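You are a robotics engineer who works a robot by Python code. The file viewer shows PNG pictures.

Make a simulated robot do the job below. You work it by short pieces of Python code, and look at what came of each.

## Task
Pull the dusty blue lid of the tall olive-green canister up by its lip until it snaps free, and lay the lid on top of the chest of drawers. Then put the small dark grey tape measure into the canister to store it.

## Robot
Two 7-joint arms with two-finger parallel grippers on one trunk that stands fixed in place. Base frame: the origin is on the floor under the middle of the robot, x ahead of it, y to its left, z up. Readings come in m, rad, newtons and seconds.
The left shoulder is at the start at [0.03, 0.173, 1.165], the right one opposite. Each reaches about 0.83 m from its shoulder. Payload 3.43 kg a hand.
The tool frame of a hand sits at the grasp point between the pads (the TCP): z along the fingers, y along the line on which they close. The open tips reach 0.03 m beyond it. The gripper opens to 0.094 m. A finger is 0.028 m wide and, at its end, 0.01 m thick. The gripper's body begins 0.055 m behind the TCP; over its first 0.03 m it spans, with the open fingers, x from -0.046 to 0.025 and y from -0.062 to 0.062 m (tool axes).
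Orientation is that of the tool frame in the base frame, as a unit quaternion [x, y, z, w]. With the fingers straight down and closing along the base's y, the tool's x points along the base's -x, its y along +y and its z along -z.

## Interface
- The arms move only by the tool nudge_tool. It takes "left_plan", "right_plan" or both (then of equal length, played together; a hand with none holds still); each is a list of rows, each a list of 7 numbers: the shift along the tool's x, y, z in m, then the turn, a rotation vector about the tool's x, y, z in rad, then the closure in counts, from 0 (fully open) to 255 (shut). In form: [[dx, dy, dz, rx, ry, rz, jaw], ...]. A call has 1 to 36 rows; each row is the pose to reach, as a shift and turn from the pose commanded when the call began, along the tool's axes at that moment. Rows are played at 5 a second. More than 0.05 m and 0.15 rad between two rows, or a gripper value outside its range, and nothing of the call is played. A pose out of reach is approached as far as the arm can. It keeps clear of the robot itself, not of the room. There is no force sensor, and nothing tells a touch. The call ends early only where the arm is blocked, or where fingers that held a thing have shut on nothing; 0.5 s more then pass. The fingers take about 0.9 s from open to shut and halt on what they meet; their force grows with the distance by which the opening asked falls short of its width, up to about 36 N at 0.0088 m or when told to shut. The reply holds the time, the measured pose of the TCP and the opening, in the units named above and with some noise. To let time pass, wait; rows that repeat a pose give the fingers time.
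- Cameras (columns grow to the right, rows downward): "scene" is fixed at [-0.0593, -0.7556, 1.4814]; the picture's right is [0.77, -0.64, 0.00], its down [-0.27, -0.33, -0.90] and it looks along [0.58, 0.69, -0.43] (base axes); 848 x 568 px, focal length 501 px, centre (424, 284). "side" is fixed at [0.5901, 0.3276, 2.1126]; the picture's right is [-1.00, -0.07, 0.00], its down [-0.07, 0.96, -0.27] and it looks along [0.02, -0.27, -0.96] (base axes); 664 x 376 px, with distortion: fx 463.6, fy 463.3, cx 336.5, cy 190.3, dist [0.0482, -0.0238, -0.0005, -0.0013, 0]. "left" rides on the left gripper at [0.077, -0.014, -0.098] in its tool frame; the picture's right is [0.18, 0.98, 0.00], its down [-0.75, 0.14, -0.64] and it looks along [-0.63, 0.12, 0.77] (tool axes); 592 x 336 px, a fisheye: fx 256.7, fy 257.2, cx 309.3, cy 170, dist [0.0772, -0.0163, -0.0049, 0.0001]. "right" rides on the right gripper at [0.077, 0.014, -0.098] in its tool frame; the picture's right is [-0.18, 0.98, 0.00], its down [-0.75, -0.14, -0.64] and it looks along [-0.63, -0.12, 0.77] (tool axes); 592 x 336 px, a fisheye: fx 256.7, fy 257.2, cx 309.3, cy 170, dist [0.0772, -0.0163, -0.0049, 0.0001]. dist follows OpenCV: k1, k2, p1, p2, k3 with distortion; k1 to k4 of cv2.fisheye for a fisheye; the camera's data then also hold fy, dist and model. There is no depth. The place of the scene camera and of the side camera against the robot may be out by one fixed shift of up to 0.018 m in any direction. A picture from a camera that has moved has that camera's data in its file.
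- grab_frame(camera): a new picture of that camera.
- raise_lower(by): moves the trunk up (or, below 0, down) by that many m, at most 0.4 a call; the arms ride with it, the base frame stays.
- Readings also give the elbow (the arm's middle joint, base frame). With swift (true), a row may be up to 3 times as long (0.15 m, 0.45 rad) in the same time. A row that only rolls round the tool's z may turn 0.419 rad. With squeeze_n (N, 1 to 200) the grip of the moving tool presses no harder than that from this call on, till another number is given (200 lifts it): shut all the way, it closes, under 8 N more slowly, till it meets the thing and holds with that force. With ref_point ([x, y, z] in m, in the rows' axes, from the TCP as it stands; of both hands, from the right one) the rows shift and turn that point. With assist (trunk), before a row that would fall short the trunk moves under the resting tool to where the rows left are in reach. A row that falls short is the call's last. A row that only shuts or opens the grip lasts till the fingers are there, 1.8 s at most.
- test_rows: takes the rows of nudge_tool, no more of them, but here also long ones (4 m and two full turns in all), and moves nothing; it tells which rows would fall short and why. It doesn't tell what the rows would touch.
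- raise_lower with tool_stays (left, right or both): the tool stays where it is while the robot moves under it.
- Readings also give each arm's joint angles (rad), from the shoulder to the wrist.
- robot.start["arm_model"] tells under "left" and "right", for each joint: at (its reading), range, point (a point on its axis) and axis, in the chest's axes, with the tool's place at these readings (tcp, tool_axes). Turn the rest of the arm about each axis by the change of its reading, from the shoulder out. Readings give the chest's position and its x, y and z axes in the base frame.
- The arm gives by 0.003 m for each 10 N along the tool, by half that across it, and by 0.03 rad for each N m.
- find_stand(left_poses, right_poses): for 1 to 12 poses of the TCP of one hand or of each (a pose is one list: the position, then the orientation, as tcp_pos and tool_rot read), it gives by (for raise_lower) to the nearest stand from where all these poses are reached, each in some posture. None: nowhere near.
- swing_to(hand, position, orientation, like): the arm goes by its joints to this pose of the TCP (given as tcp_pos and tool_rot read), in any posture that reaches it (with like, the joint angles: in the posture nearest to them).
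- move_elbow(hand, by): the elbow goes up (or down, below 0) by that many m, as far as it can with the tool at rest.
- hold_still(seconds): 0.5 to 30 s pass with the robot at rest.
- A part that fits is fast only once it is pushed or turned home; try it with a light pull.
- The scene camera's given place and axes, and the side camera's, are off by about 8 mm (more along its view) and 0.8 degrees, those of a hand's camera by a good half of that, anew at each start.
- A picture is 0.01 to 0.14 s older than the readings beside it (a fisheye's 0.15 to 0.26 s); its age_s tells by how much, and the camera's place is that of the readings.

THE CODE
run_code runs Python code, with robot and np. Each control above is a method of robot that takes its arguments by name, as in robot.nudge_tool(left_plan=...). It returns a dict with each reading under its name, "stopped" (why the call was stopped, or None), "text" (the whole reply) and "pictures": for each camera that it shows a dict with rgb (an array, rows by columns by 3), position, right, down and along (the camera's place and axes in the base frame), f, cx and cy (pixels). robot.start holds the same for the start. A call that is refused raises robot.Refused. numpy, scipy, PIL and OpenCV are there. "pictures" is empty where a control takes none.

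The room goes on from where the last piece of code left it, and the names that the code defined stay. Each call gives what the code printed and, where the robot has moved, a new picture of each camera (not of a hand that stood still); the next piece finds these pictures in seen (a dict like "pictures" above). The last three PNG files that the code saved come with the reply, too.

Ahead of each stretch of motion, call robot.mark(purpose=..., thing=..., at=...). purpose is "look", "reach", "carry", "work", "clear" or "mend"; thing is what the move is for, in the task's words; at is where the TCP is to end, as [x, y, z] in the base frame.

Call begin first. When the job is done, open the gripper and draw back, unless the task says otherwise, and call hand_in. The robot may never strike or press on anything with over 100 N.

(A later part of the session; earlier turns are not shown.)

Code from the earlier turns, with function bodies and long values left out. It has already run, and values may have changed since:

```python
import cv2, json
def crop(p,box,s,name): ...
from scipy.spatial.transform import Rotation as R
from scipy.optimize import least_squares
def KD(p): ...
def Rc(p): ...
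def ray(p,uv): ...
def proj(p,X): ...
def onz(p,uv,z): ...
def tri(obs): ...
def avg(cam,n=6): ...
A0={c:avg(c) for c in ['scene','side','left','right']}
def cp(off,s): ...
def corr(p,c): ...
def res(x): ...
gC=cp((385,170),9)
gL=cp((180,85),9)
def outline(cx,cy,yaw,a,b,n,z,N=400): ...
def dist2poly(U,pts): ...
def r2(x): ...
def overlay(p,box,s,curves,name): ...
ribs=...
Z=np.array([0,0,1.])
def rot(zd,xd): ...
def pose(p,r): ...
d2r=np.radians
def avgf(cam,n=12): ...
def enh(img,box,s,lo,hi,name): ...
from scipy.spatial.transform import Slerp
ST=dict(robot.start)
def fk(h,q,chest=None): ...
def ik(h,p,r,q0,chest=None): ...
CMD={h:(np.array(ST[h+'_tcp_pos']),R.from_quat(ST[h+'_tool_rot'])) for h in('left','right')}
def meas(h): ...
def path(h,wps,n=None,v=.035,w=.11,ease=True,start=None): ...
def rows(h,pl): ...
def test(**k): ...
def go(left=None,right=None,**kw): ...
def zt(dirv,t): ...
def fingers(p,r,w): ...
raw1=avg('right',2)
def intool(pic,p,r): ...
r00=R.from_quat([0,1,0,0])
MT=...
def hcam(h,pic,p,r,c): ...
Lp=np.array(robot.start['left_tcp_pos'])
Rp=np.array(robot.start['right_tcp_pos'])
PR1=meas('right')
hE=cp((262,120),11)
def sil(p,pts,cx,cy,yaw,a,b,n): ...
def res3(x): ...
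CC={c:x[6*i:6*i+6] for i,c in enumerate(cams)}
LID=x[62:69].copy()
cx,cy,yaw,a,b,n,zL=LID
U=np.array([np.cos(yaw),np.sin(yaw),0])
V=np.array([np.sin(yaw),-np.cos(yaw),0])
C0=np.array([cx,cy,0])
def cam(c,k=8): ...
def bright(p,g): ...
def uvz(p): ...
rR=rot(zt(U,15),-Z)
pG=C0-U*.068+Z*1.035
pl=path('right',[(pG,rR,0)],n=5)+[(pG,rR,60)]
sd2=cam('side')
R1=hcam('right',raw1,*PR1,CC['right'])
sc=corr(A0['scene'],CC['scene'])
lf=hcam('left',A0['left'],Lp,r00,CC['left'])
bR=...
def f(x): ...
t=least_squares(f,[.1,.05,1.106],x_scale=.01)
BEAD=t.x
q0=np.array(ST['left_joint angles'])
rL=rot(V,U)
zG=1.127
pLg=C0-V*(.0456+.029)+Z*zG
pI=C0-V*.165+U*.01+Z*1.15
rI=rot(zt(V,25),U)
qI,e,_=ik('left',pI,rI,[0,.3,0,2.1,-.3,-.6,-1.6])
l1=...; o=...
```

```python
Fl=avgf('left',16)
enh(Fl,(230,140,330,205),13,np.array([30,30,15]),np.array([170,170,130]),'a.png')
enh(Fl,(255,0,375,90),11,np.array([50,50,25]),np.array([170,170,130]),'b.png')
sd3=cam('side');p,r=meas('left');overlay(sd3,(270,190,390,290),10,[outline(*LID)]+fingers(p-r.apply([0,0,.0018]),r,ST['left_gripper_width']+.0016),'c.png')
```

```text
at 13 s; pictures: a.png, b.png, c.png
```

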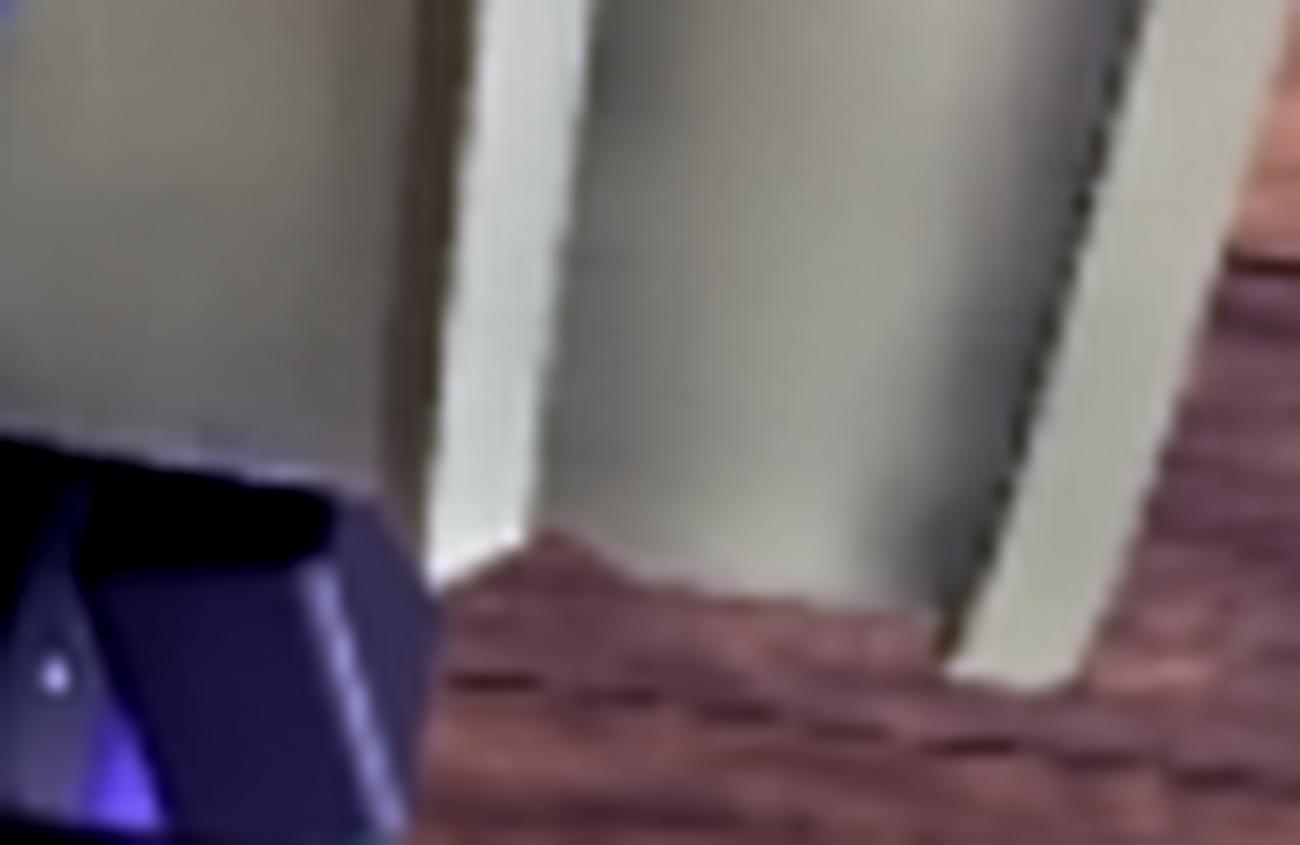

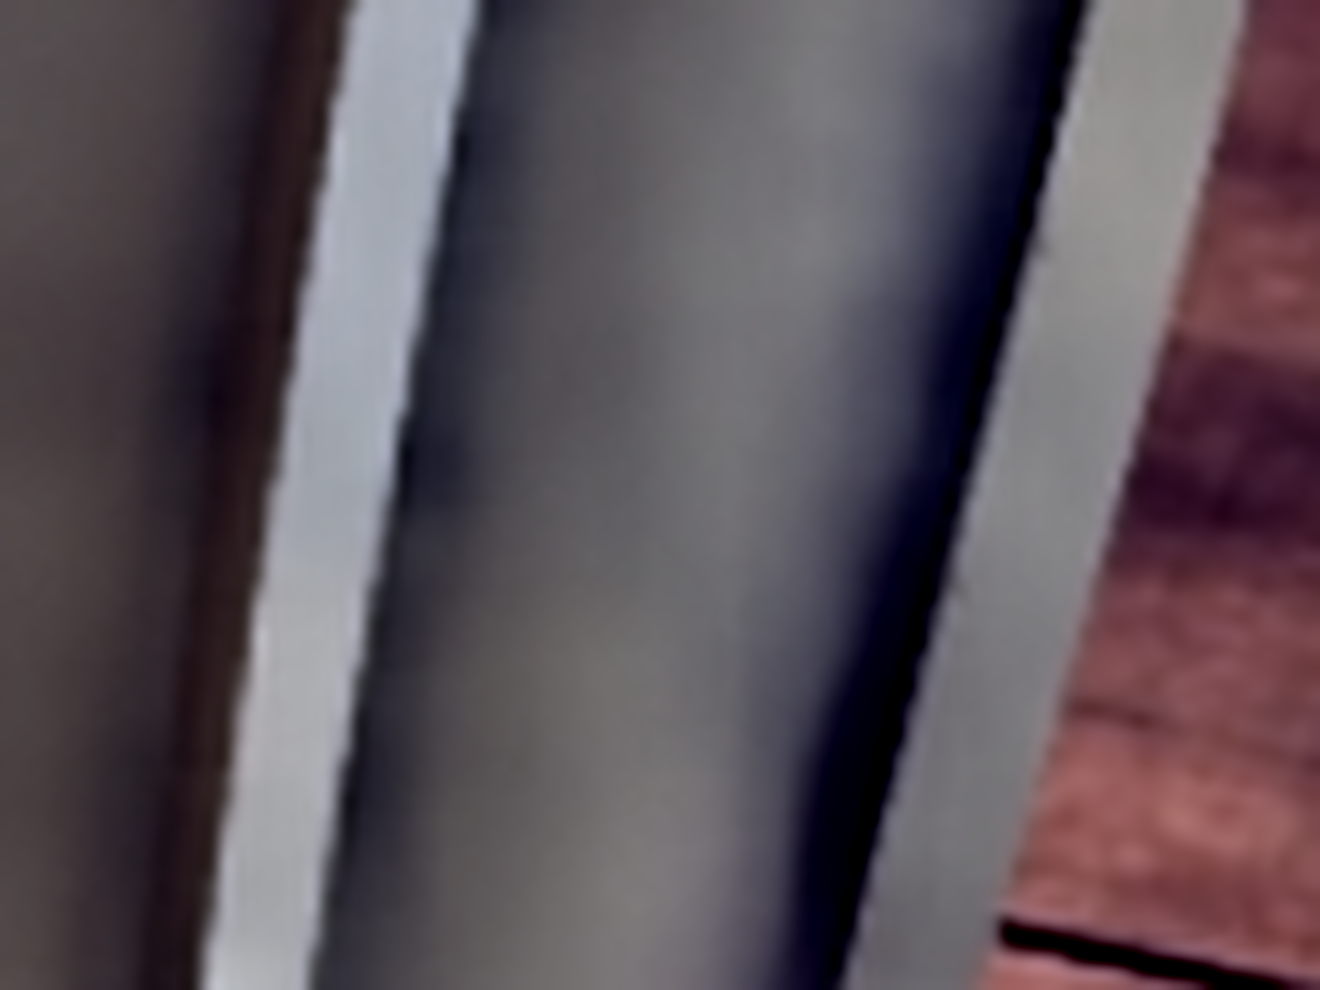

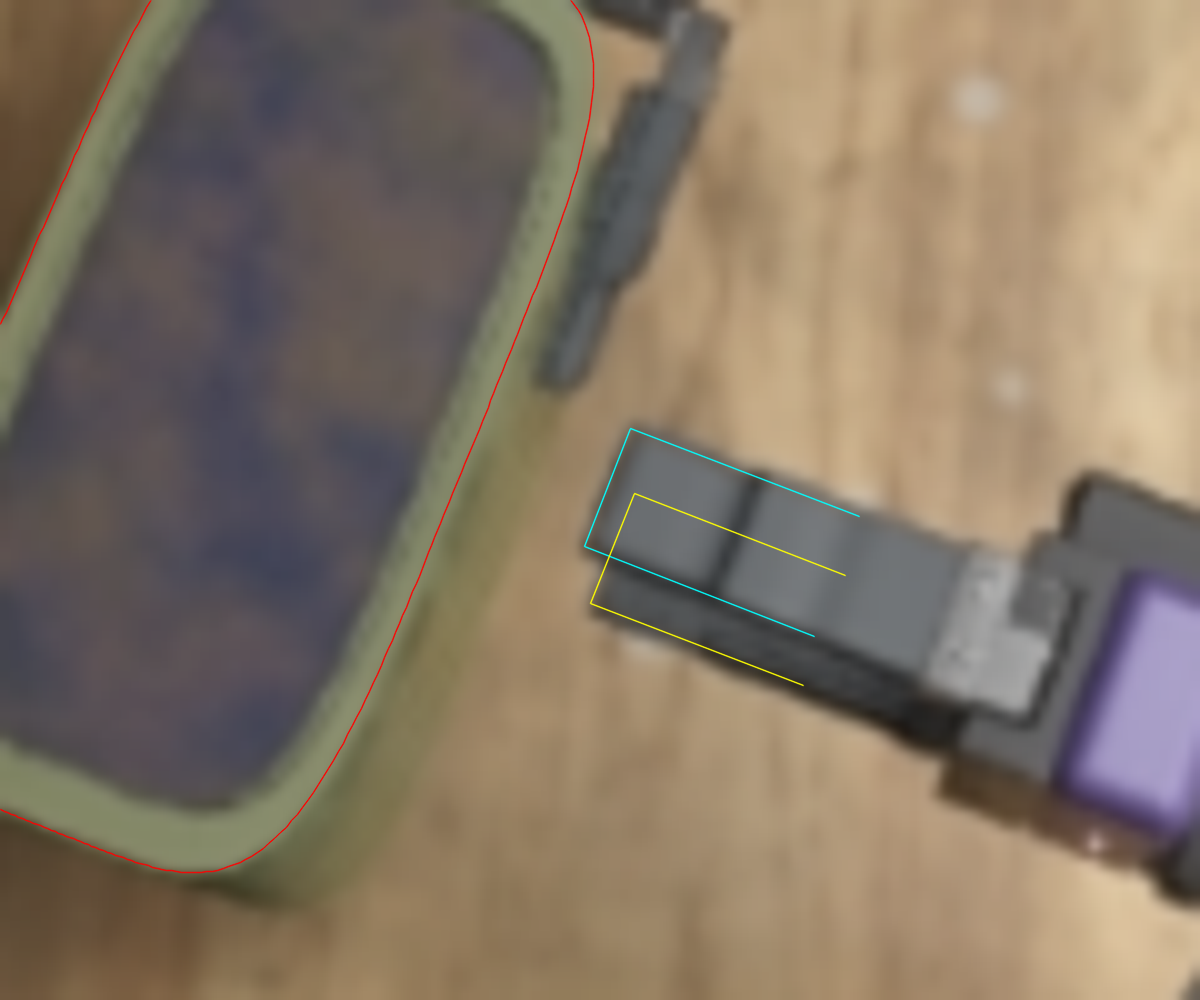

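```python
def support(a_,b_,phi):
    t=np.linspace(0,np.pi/2,2000);c,s_=np.cos(t),np.sin(t);r=(c**n+s_**n)**(-1/n);u,v=a_*r*c,b_*r*s_
    h=u*np.sin(phi)+v*np.cos(phi);i=h.argmax();return u[i],-v[i],h[i]
kE=cp((230,140),13)
print('lip',sil(l1,[kE(960,674),kE(1050,690)],cx,cy,yaw,a,b,n),'skirt',sil(l1,[kE(650,580),kE(780,597),kE(900,610)],cx,cy,yaw,a,b,n),'body',sil(l1,[kE(100,452),kE(300,483)],cx,cy,yaw,a,b,n))
kF=cp((255,0),11)
def zfit(pic,pts,a_,b_,z0):
    def f(x):
        O=outline(cx,cy,yaw,a_,b_,n,x[0]);O=O[((O-C0)@V)<-.03];return dist2poly(proj(pic,O),np.array(pts))
    t=least_squares(f,[z0],x_scale=.01);return t.x.round(4),t.fun.round(1)
print('top',zfit(l1,[kF(1245,10),kF(1125,500),kF(985,980),kE(1230,240),kE(1150,480)],a,b,1.152),'under',zfit(l1,[kF(1088,10),kF(970,500),kF(845,980),kE(1090,240),kE(1020,480)],a,b,1.143))
for ph in (45,50,55,60):
    u,v,h=support(a*.957,b*.957,d2r(ph));dd=V*np.cos(d2r(ph))-U*np.sin(d2r(ph));xx=U*np.cos(d2r(ph))+V*np.sin(d2r(ph))
    r=rot(zt(dd,3),xx);p=C0+U*u+V*v+Z*1.147-zt(dd,3)*.0285;q=ST['left_joint angles'];print(ph,round(u,4),round(v,4),round(h,4),round(h/.957-h,4))
    for pp in (p-dd*.025,p,p+Z*.06,p+[-.2,.1,-.225]):
        q,e,er=ik('left',pp,r,q);print('   ',q.round(2),round(e,4),round(er,3))
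```

```text
lip [-5.41359839e-05  2.23311457e-04] skirt [-0.00363703 -0.00371294 -0.00396009] body [-0.0070462  -0.00690876]
top (array([1.152]), array([0. , 0.6, 0. , 0.2, 0.6])) under (array([1.144]), array([0.2, 0.3, 0. , 0.2, 0.6]))
45 0.0911 -0.0369 0.0905 0.0041
    [ 0.29  1.14 -0.57  0.68 -1.42 -1.63 -0.36] 0.0 0.0
    [ 0.26  1.15 -0.57  0.67 -1.42 -1.58 -0.35] 0.0 0.0
    [ 0.23  1.07 -0.58  0.64 -1.43 -1.58 -0.24] 0.0 0.0
    [ 0.56  1.27 -0.62  1.18 -1.59 -1.89 -1.1 ] 0.0 0.0
50 0.0924 -0.0355 0.0936 0.0042
    [ 0.4   1.33 -0.64  0.23 -1.32 -1.68 -0.13] 0.0057 0.013
    [ 0.36  1.34 -0.68  0.23 -1.28 -1.64 -0.12] 0.0046 0.01
    [ 0.33  1.26 -0.73  0.23 -1.24 -1.65 -0.03] 0.0062 0.014
    [ 0.56  1.33 -0.67  1.04 -1.58 -1.96 -1.04] 0.0 0.0
55 0.0934 -0.0341 0.0961 0.0043
    [ 0.42  1.32 -0.41  0.23 -1.55 -1.7  -0.14] 0.0223 0.05
    [ 0.38  1.33 -0.46  0.23 -1.5  -1.67 -0.13] 0.0196 0.045
    [ 0.35  1.24 -0.49  0.23 -1.47 -1.67 -0.04] 0.0212 0.048
    [ 0.62  1.36 -0.56  0.87 -1.7  -1.96 -0.95] 0.0 0.0
60 0.0944 -0.0326 0.0981 0.0044
    [ 0.44  1.31 -0.19  0.23 -1.77 -1.72 -0.14] 0.0388 0.087
    [ 0.41  1.32 -0.18  0.23 -1.79 -1.68 -0.14] 0.0347 0.078
    [ 0.38  1.24 -0.17  0.23 -1.78 -1.69 -0.05] 0.0362 0.082
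    [ 0.74  1.4  -0.26  0.66 -1.97 -1.92 -0.82] 0.0 0.0
at 13 s; pictures: none, as the robot has not moved
```

```python
ph=d2r(44);uC,vC,hC=support(a*.957,b*.957,ph);dd=V*np.cos(ph)-U*np.sin(ph);xx=U*np.cos(ph)+V*np.sin(ph)
rC=rot(zt(dd,3),xx);tipC=C0+U*uC+V*vC+Z*1.1475;pC=tipC-zt(dd,3)*.0282
rm=Slerp([0,1],R.concatenate([rL,rC]))(.65)
pl=path('left',[(C0+U*.095-V*.108+Z*1.143,rm,150),(pC-dd*.014,rC,190)],n=9)
t=robot.test_rows(left_plan=rows('left',pl+[(pC+dd*.002,rC,190),(pC+Z*.06,rC,190)]))['text'];print(t)
if 'every row is in reach' in t:
    robot.mark(purpose='reach',thing='lip of the dusty blue lid',at=[float(a) for a in pC])
    o=go(left=pl)
    l2=cam('left');p,r=meas('left');print(uvz(p))
    cur=[outline(*LID[:6],1.152),outline(*LID[:6],1.144),outline(cx,cy,yaw,a*.957,b*.957,n,1.13)]
    fg=fingers(p-r.apply([0,0,.0018]),r,ST['left_gripper_width']+.0016)
    overlay(bright(l2,1.3),(210,30,410,210),6,cur+fg,'a.png')
    overlay(cam('side'),(250,220,350,320),10,[outline(*LID)]+fg,'b.png')
```

```text
every row is in reach
t: 14.9
left_tcp_pos: [0.6656, 0.2709, 1.1485]
left_tool_rot: [0.703, 0.182, 0.172, 0.666]
left_gripper_width: 0.024
left_joint angles: [0.401, 1.073, -0.152, 0.733, -1.773, -1.459, -0.38]
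left_elbow: [0.3079, 0.3309, 1.2365]
right_tcp_pos: [0.6767, 0.0698, 1.0364]
right_tool_rot: [-0.474, 0.638, 0.361, 0.489]
right_gripper_width: 0.0898
right_joint angles: [0.166, 1.381, 0.555, 0.829, 0.576, 0.785, -1.85]
right_elbow: [0.3505, -0.2176, 1.1795]
left joints allow a turn about the tool's z of: [2.618, -3.316]
trunk travel left (down, up): [-0.281, 0.129]
chest position: [-0.0009, -0.0007, 1.1642]
chest axes: [[1.0, 0.0, 0.0], [0.0, 1.0, -0.0001], [0.0, 0.0001, 1.0]]
left err [-0.0003  0.0015 -0.0005] [ 0.001  0.001 -0.003]
[ 0.1215 -0.0681  1.1485]
at 15 s; pictures: scene, left, side, a.png, b.png
```

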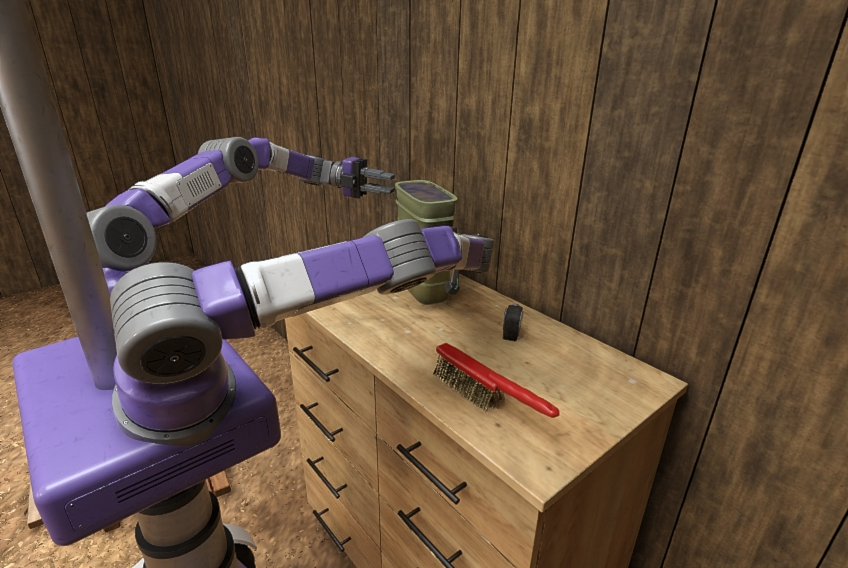

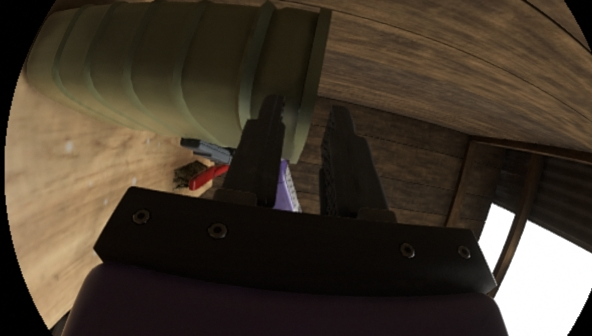

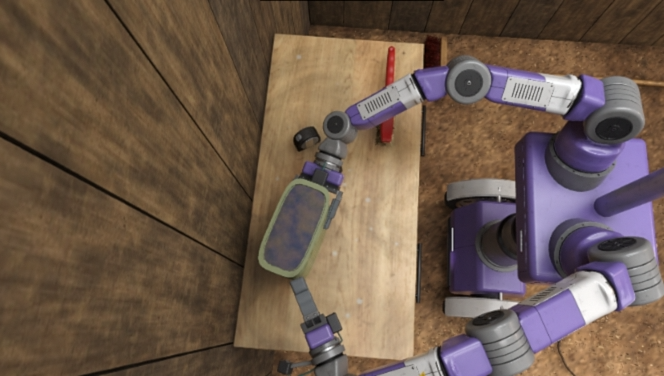

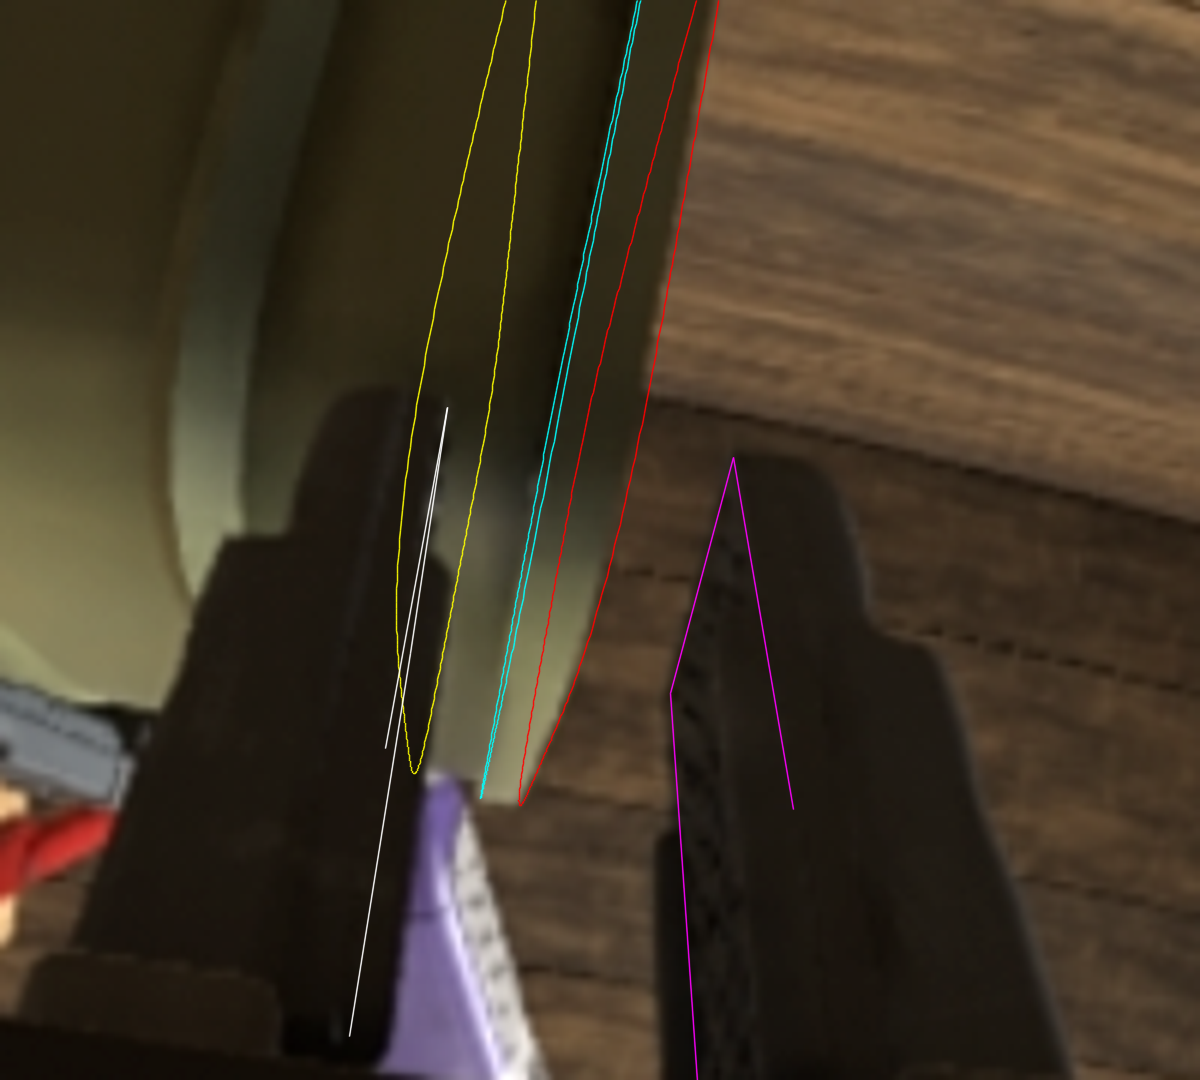

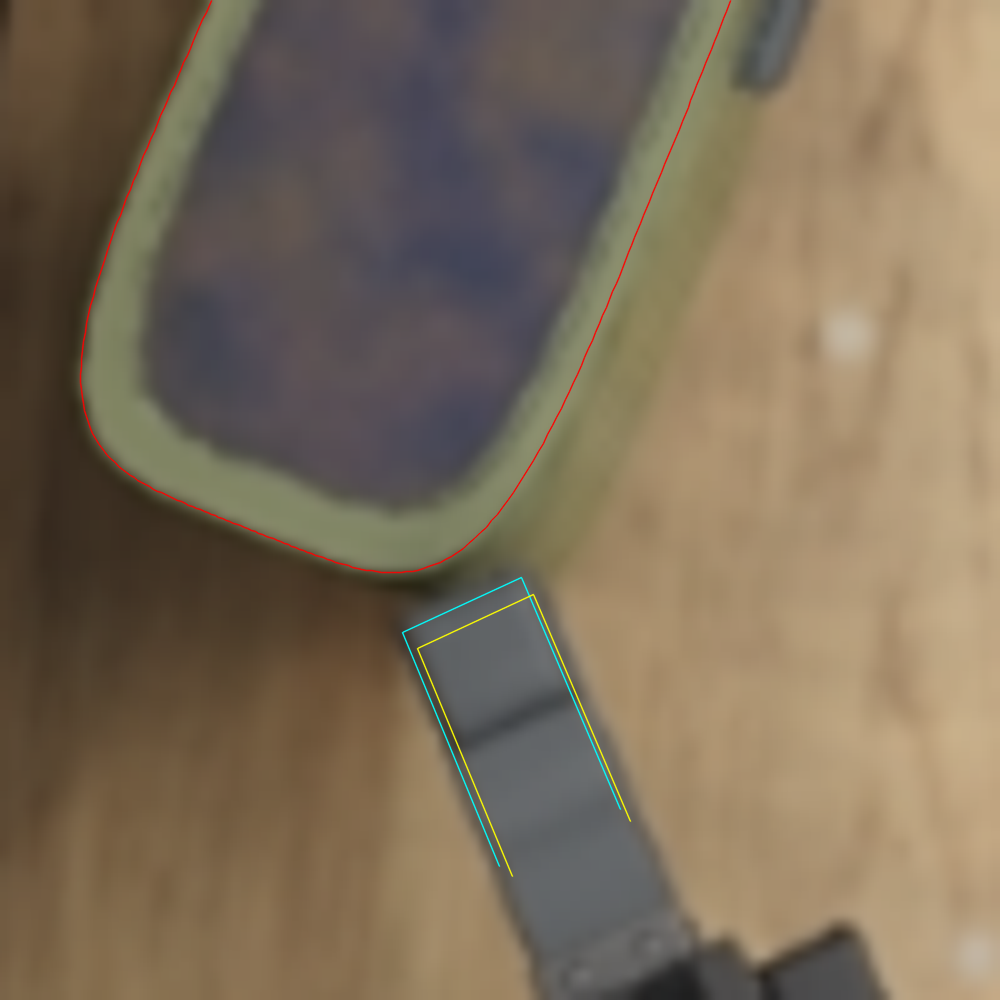

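```python
o=go(left=path('left',[(pC+dd*.002,rC,190)],n=4))
def lookL(dz=0):
    global l2
    l2=cam('left');p,r=meas('left');print('L',uvz(p),'depth',round((p-pC)@dd,4),'R',uvz(meas('right')[0]),(meas('right')[1]*rR.inv()).as_rotvec().round(3))
    cur=[outline(*LID[:6],1.152+dz),outline(*LID[:6],1.144+dz),outline(cx,cy,yaw,BEAD[0],BEAD[1],n,1.1075)]
    fg=fingers(p-r.apply([0,0,.0018]),r,ST['left_gripper_width']+.0016)
    overlay(bright(l2,2.2),(190,0,410,190),6,cur+fg,'a.png')
    overlay(cam('side'),(245,170,355,320),7,[outline(*LID[:6],LID[6]+dz)]+fg,'b.png')
    overlay(cam('scene'),(345,140,475,240),9,[outline(*LID[:6],LID[6]+dz)],'c.png')
lookL()
```

```text
t: 16.0
left_tcp_pos: [0.6738, 0.2561, 1.1484]
left_tool_rot: [0.702, 0.182, 0.174, 0.666]
left_gripper_width: 0.024
left_joint angles: [0.374, 1.077, -0.15, 0.744, -1.766, -1.428, -0.387]
left_elbow: [0.3095, 0.3259, 1.2388]
right_tcp_pos: [0.6768, 0.0697, 1.0363]
right_tool_rot: [-0.473, 0.638, 0.361, 0.489]
right_gripper_width: 0.0898
right_joint angles: [0.166, 1.381, 0.555, 0.829, 0.576, 0.785, -1.85]
right_elbow: [0.3505, -0.2176, 1.1795]
left joints allow a turn about the tool's z of: [2.618, -3.316]
trunk travel left (down, up): [-0.281, 0.129]
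chest position: [-0.0008, -0.0008, 1.1642]
chest axes: [[1.0, 0.0, -0.0001], [0.0, 1.0, 0.0], [0.0001, 0.0, 1.0]]
left err [ 0.0001  0.0007 -0.0006] [ 0.001 -0.002  0.   ]
L [ 0.1097 -0.056   1.1484] depth 0.0015 R [-6.7800e-02  9.0000e-04  1.0363e+00] [-0.003 -0.001 -0.002]
at 16 s; pictures: scene, left, side, a.png, b.png, c.png
```

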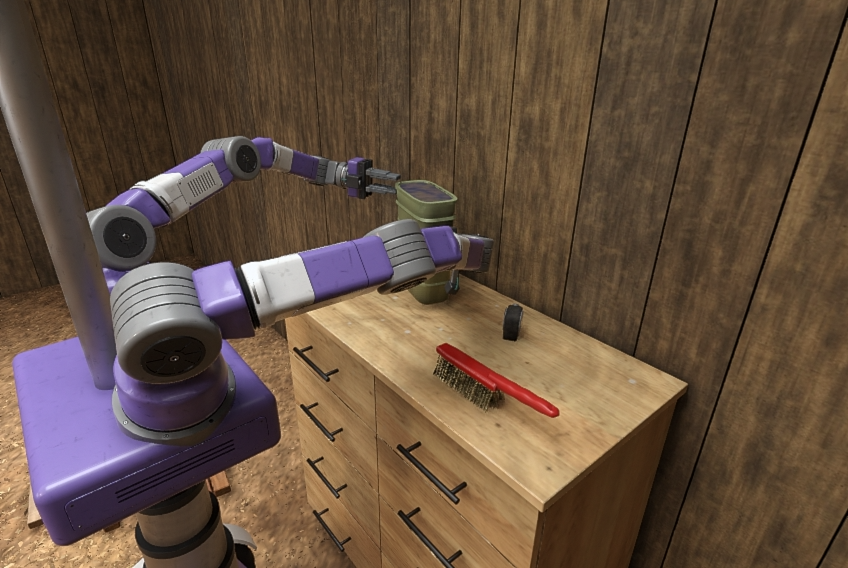

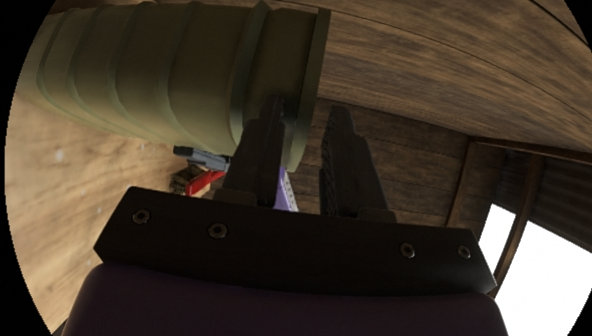

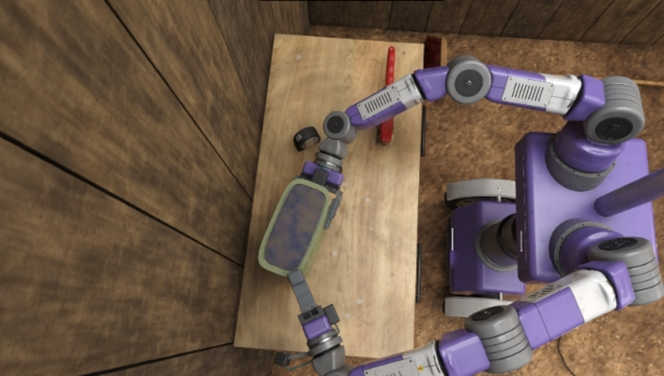

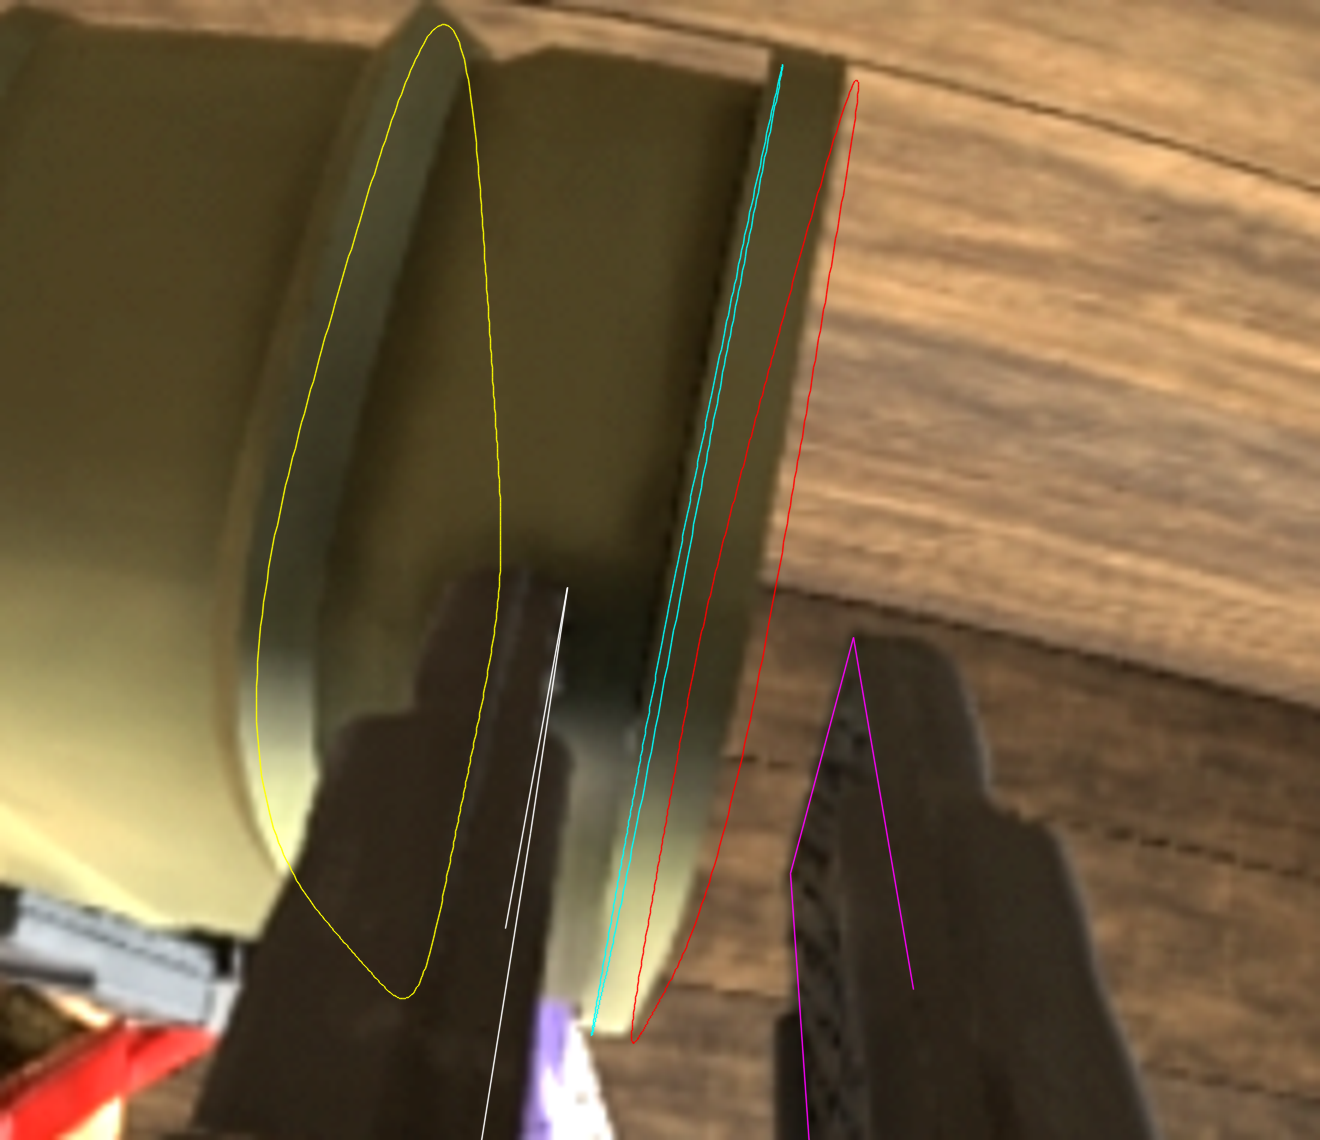

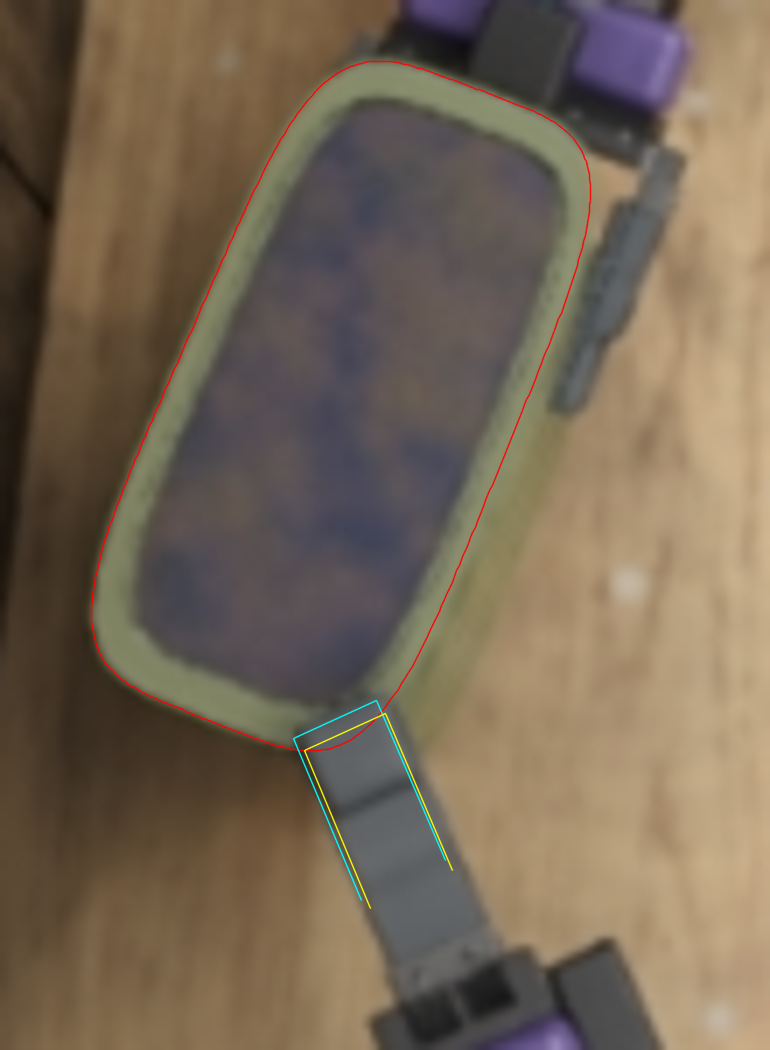

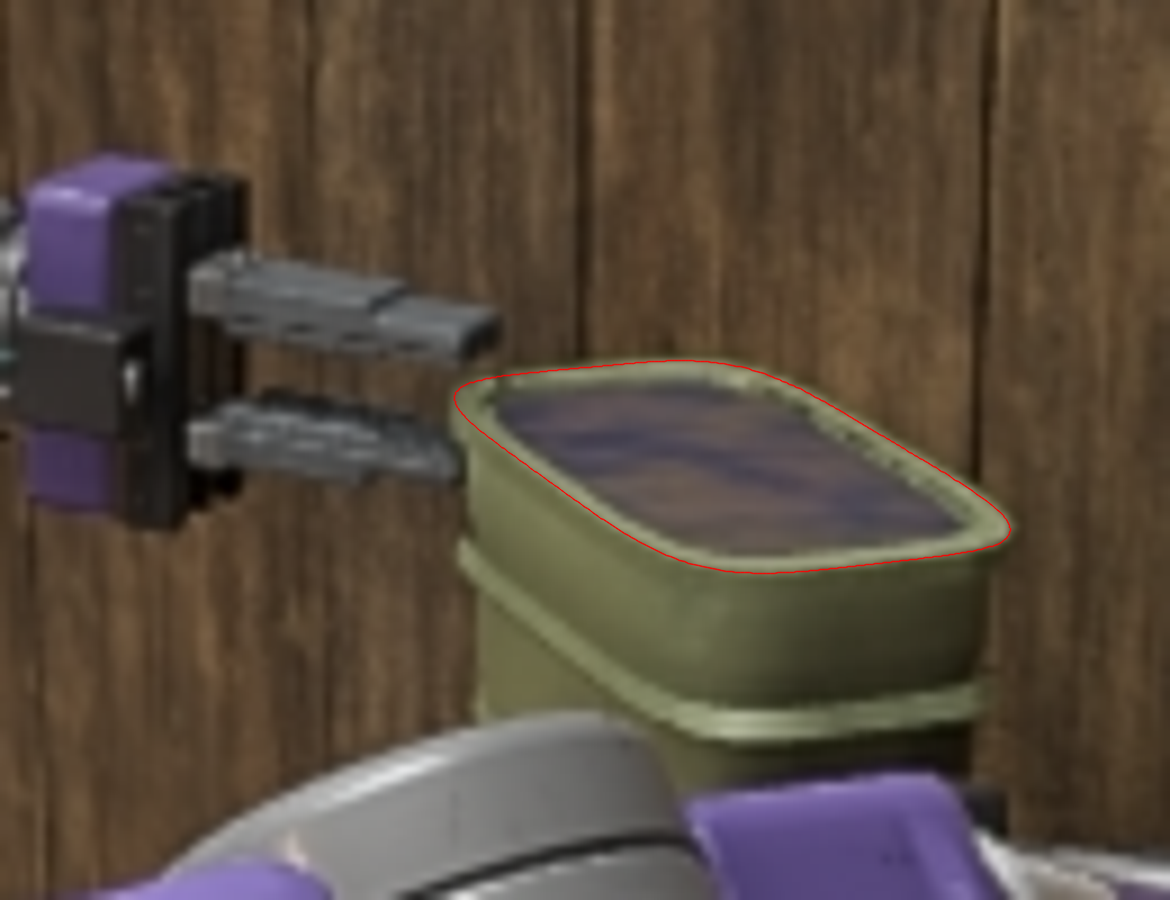

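```python
def shift(A,B,box):
    g=lambda I:cv2.cvtColor(I,cv2.COLOR_RGB2GRAY).astype(np.float32)[box[1]:box[3],box[0]:box[2]]
    W=np.eye(2,3,dtype=np.float32);_,W=cv2.findTransformECC(g(A),g(B),W,cv2.MOTION_TRANSLATION,(3,100,1e-6),None,1);return W[:,2].round(3)
sd4=cam('side',12)
print(shift(sd3['rgb'],sd4['rgb'],(262,215,305,255)),shift(sd3['rgb'],sd4['rgb'],(288,182,322,215)),shift(sd3['rgb'],sd4['rgb'],(280,115,325,155)))
r4=cam('right',12)
```

```text
[ 0.012 -0.061] [-0.011  0.051] [-0.027  0.01 ]
at 16 s; pictures: none, as the robot has not moved
```

```python
o=go(left=path('left',[(pC+dd*.0045,rC,190)],n=1))
lookL();sd5=cam('side',12)
print(shift(sd4['rgb'],sd5['rgb'],(262,215,305,255)),shift(sd4['rgb'],sd5['rgb'],(288,182,322,215)))
```

```text
t: 16.4
left_tcp_pos: [0.6732, 0.2555, 1.1486]
left_tool_rot: [0.702, 0.182, 0.174, 0.666]
left_gripper_width: 0.024
left_joint angles: [0.37, 1.079, -0.15, 0.744, -1.765, -1.424, -0.387]
left_elbow: [0.3087, 0.3214, 1.2385]
right_tcp_pos: [0.6768, 0.0695, 1.0363]
right_tool_rot: [-0.473, 0.638, 0.36, 0.489]
right_gripper_width: 0.0898
right_joint angles: [0.166, 1.381, 0.555, 0.829, 0.576, 0.785, -1.85]
right_elbow: [0.3505, -0.2176, 1.1795]
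left joints allow a turn about the tool's z of: [2.618, -3.316]
trunk travel left (down, up): [-0.281, 0.129]
chest position: [-0.0009, -0.0008, 1.1642]
chest axes: [[1.0, 0.0, 0.0], [0.0, 1.0, 0.0], [0.0, 0.0, 1.0]]
left err [-0.0017  0.0022 -0.0004] [ 0.001 -0.002  0.   ]
L [ 0.109  -0.0564  1.1486] depth 0.0017 R [-6.8000e-02  9.0000e-04  1.0363e+00] [-0.004 -0.002 -0.003]
[-0.046  0.021] [ 0.022 -0.008]
at 16 s; pictures: scene, side, a.png, b.png, c.png
```

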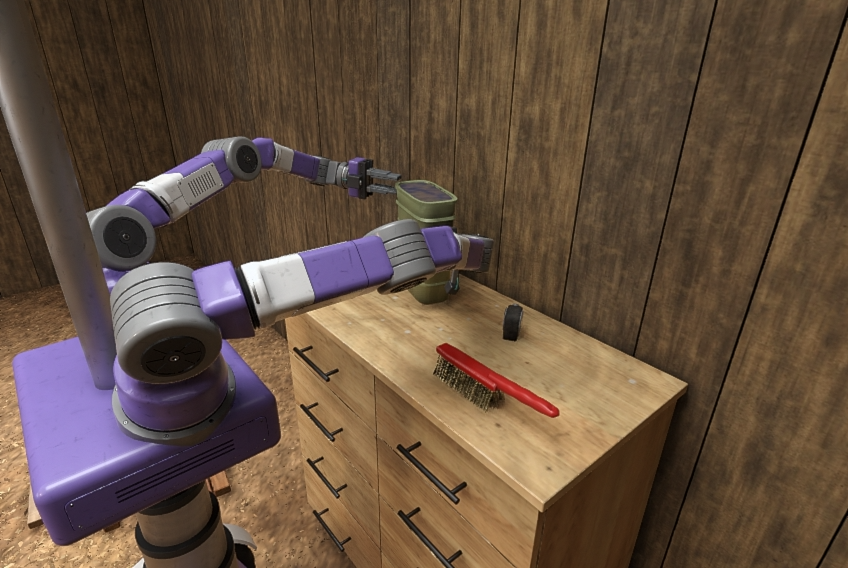

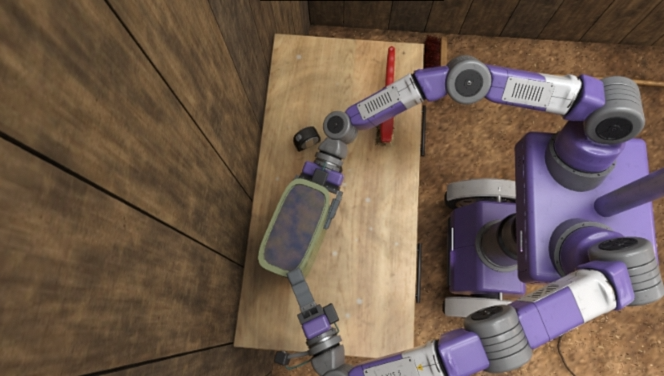

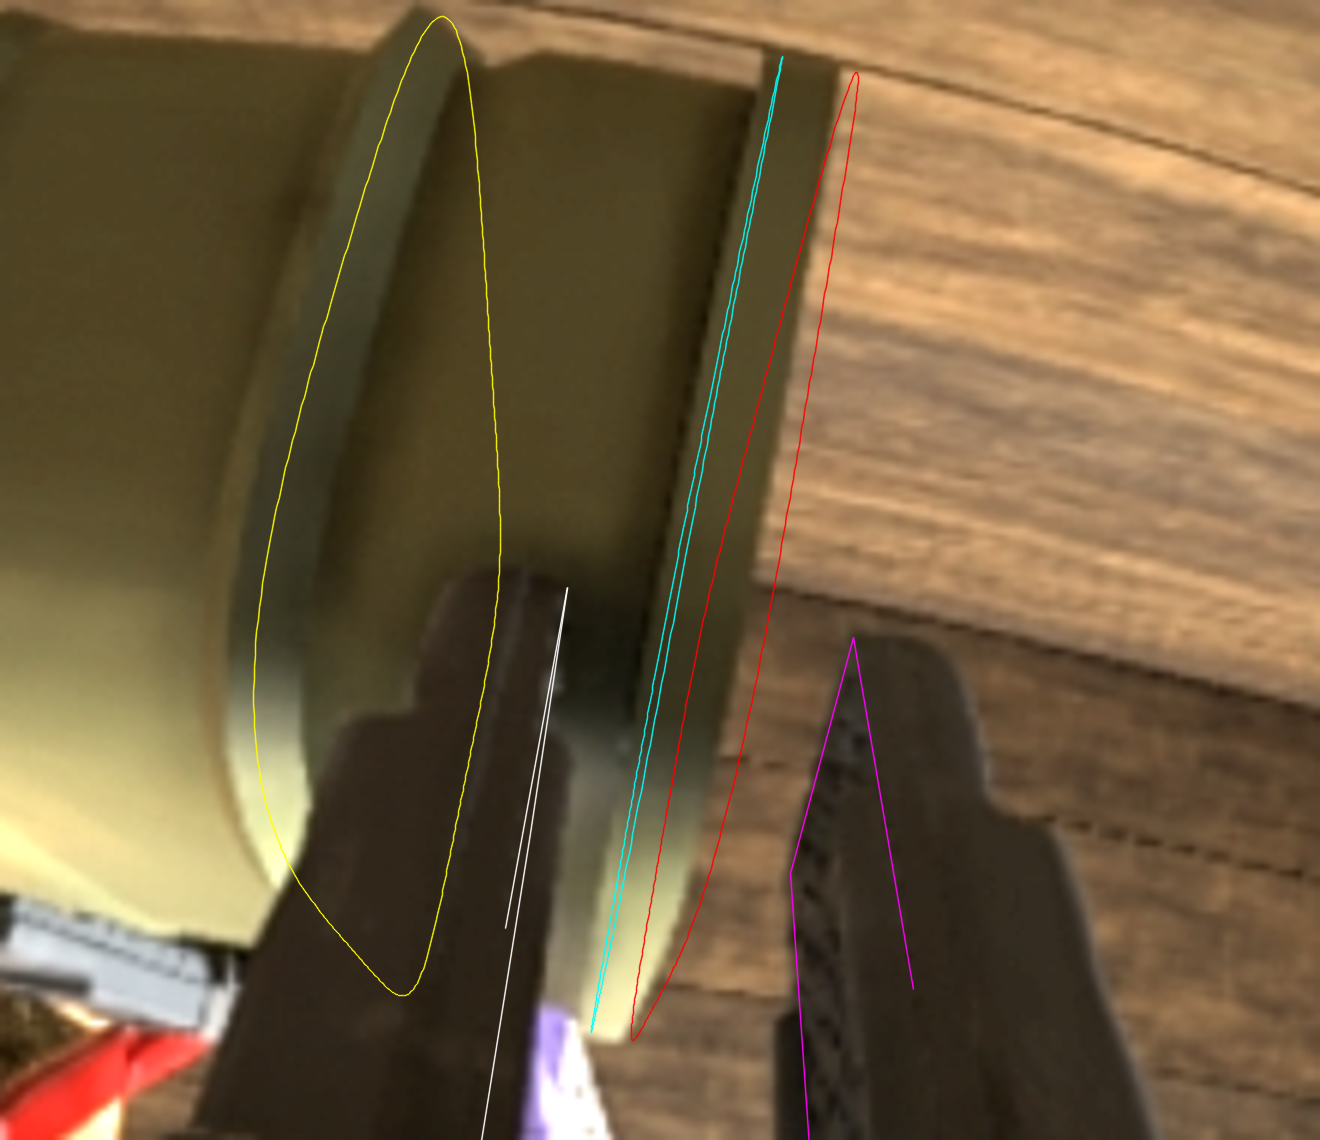

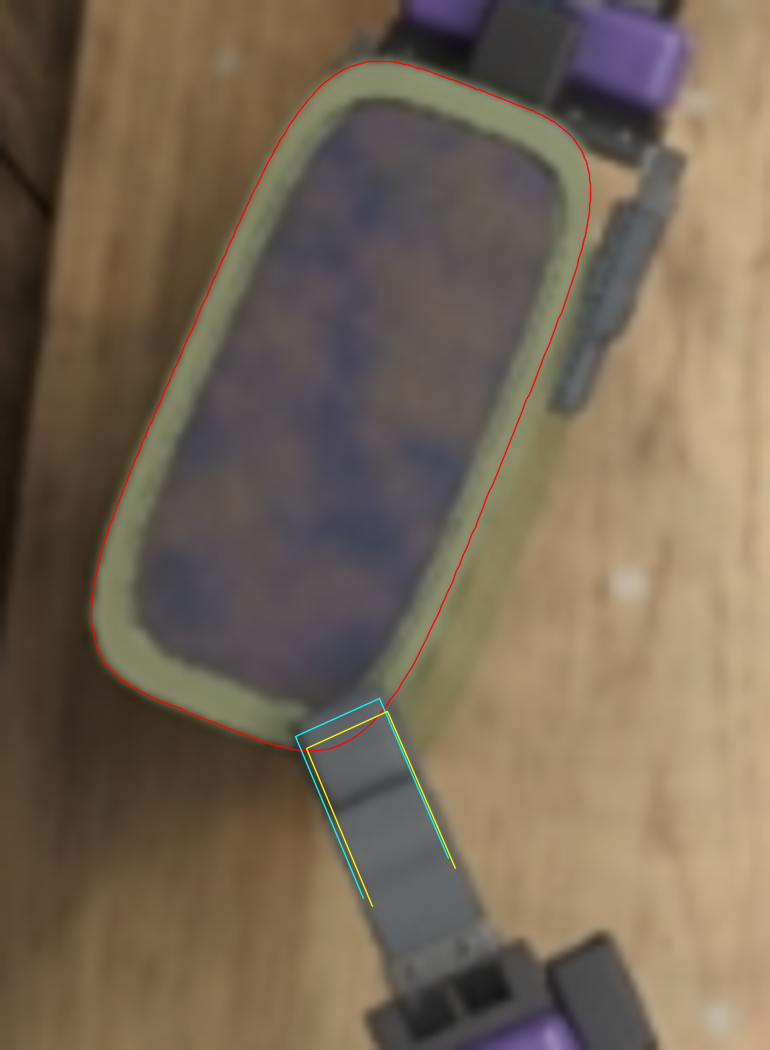

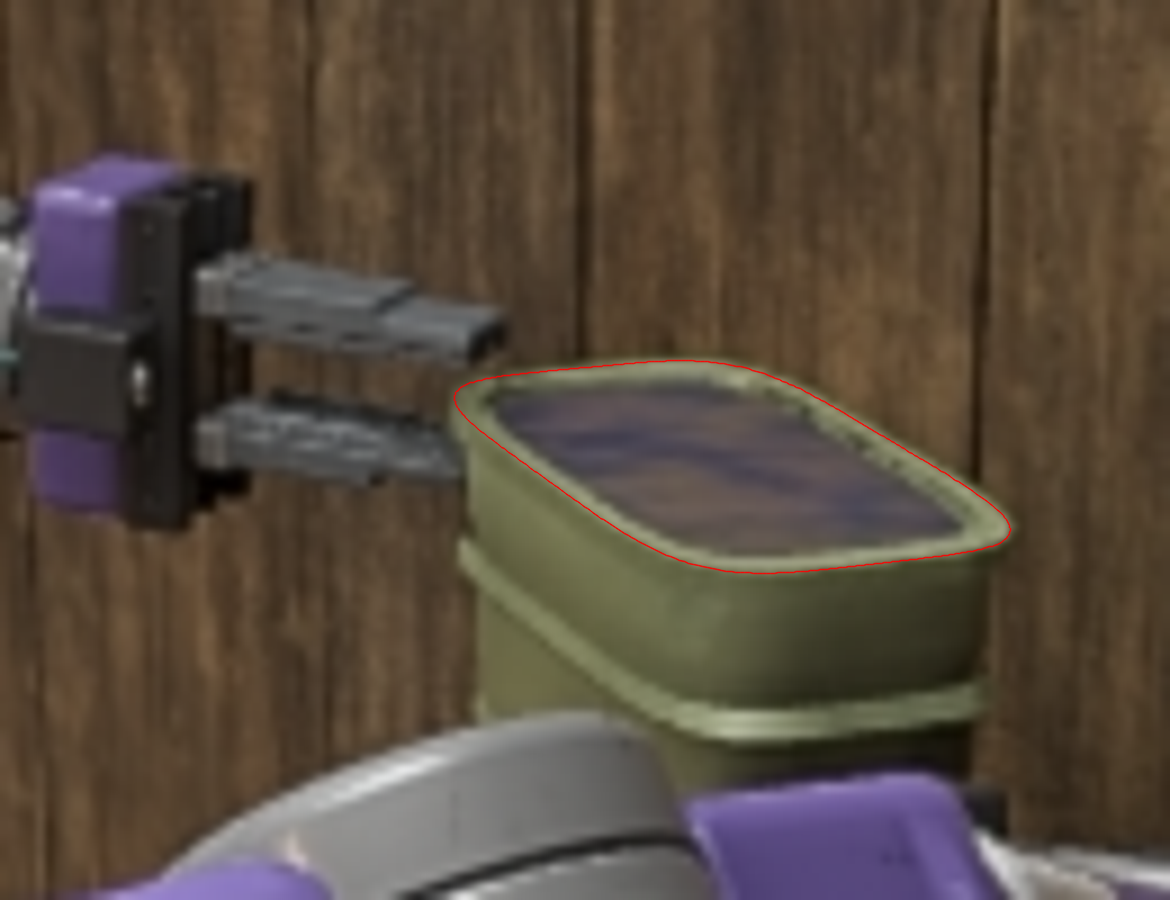

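```python
OFF={'left':A0['left']['position']-(Lp+r00.apply(MT['left'][0])),'right':A0['right']['position']-(Rp+r00.apply(MT['right'][0]))}
def now(h):
    pic=robot.grab_frame(camera=h)['pictures'][h];r=R.from_matrix(Rc(pic)@np.linalg.inv(MT[h][1]));return pic['position']-OFF[h]-r.apply(MT[h][0]),r
p,r=now('left');print(p.round(4),(p-pC)@dd,(r*rC.inv()).as_rotvec().round(4));print(now('right')[0].round(4))
o=robot.test_rows(left_plan=[[0,0,0,0,0,0,190]]);print(o.keys())
```

```text
[0.6753 0.254  1.1507] 0.00400940501109858 [-0.002  -0.0001 -0.0017]
[0.6745 0.0682 1.036 ]
dict_keys(['stopped', 'text', 'every row is in reach', 'pictures'])
at 16 s; pictures: scene, side
```

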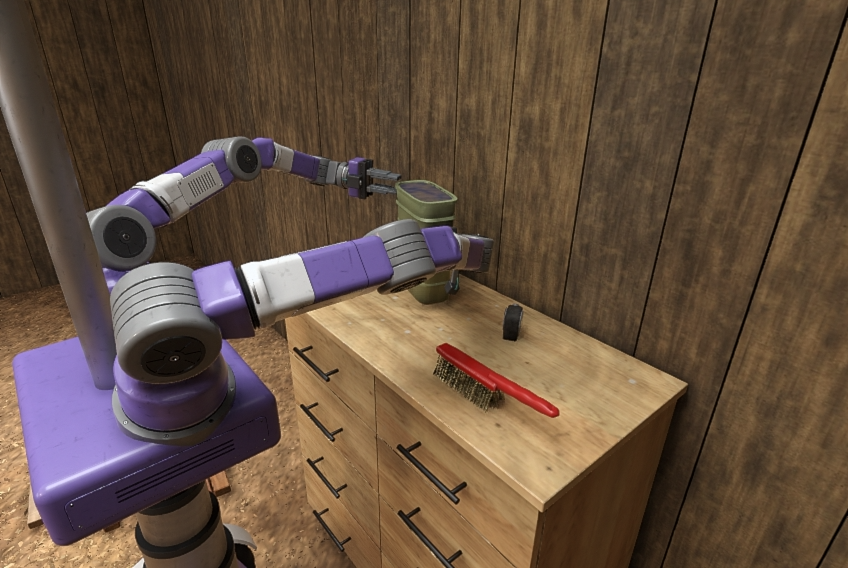

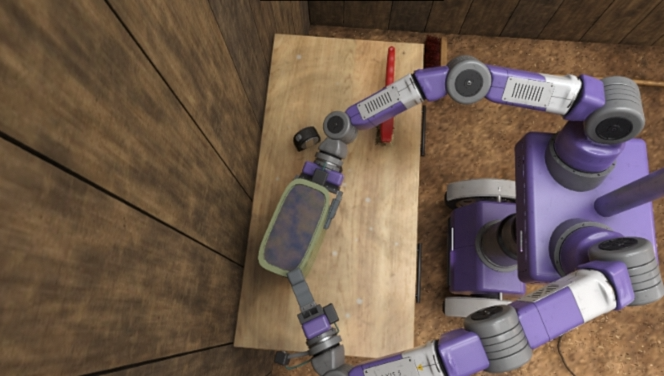

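```python
sc5=cam('scene',12)
o=go(left=[(pC+dd*.0065,rC,190),(pC+dd*.007,rC,190)])
lookL();sd6=cam('side',12);sc6=cam('scene',12)
print(shift(sd5['rgb'],sd6['rgb'],(262,215,305,255)),shift(sd5['rgb'],sd6['rgb'],(288,182,322,215)),'hand',shift(sc5['rgb'],sc6['rgb'],(347,160,372,195)),'can',shift(sc5['rgb'],sc6['rgb'],(405,183,450,222)))
p,r=now('left');print(p.round(4),(p-pC)@dd,now('right')[0].round(4))
```

```text
t: 17.0
left_tcp_pos: [0.6763, 0.253, 1.1488]
left_tool_rot: [0.702, 0.182, 0.174, 0.666]
left_gripper_width: 0.0238
left_joint angles: [0.368, 1.08, -0.15, 0.738, -1.765, -1.421, -0.384]
left_elbow: [0.3076, 0.3176, 1.2384]
right_tcp_pos: [0.6763, 0.0687, 1.0359]
right_tool_rot: [-0.471, 0.638, 0.362, 0.489]
right_gripper_width: 0.0898
right_joint angles: [0.169, 1.381, 0.557, 0.831, 0.578, 0.784, -1.848]
right_elbow: [0.3492, -0.2189, 1.182]
left joints allow a turn about the tool's z of: [2.618, -3.316]
trunk travel left (down, up): [-0.281, 0.129]
chest position: [-0.0009, -0.0008, 1.1642]
chest axes: [[1.0, 0.0, 0.0], [0.0, 1.0, 0.0], [0.0, 0.0, 1.0]]
left err [ 0.0002  0.0019 -0.0002] [ 0.001 -0.002  0.   ]
L [ 0.1075 -0.0527  1.1488] depth 0.0054 R [-6.8900e-02  7.0000e-04  1.0359e+00] [ 0.     0.001 -0.004]
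[-0.527 -0.542] [-0.175 -0.44 ] hand [ 0.756 -0.026] can [0.608 0.021]
[0.675 0.253 1.151] 0.004759333863749946 [0.6749 0.0678 1.0373]
at 17 s; pictures: scene, side, a.png, b.png, c.png
```

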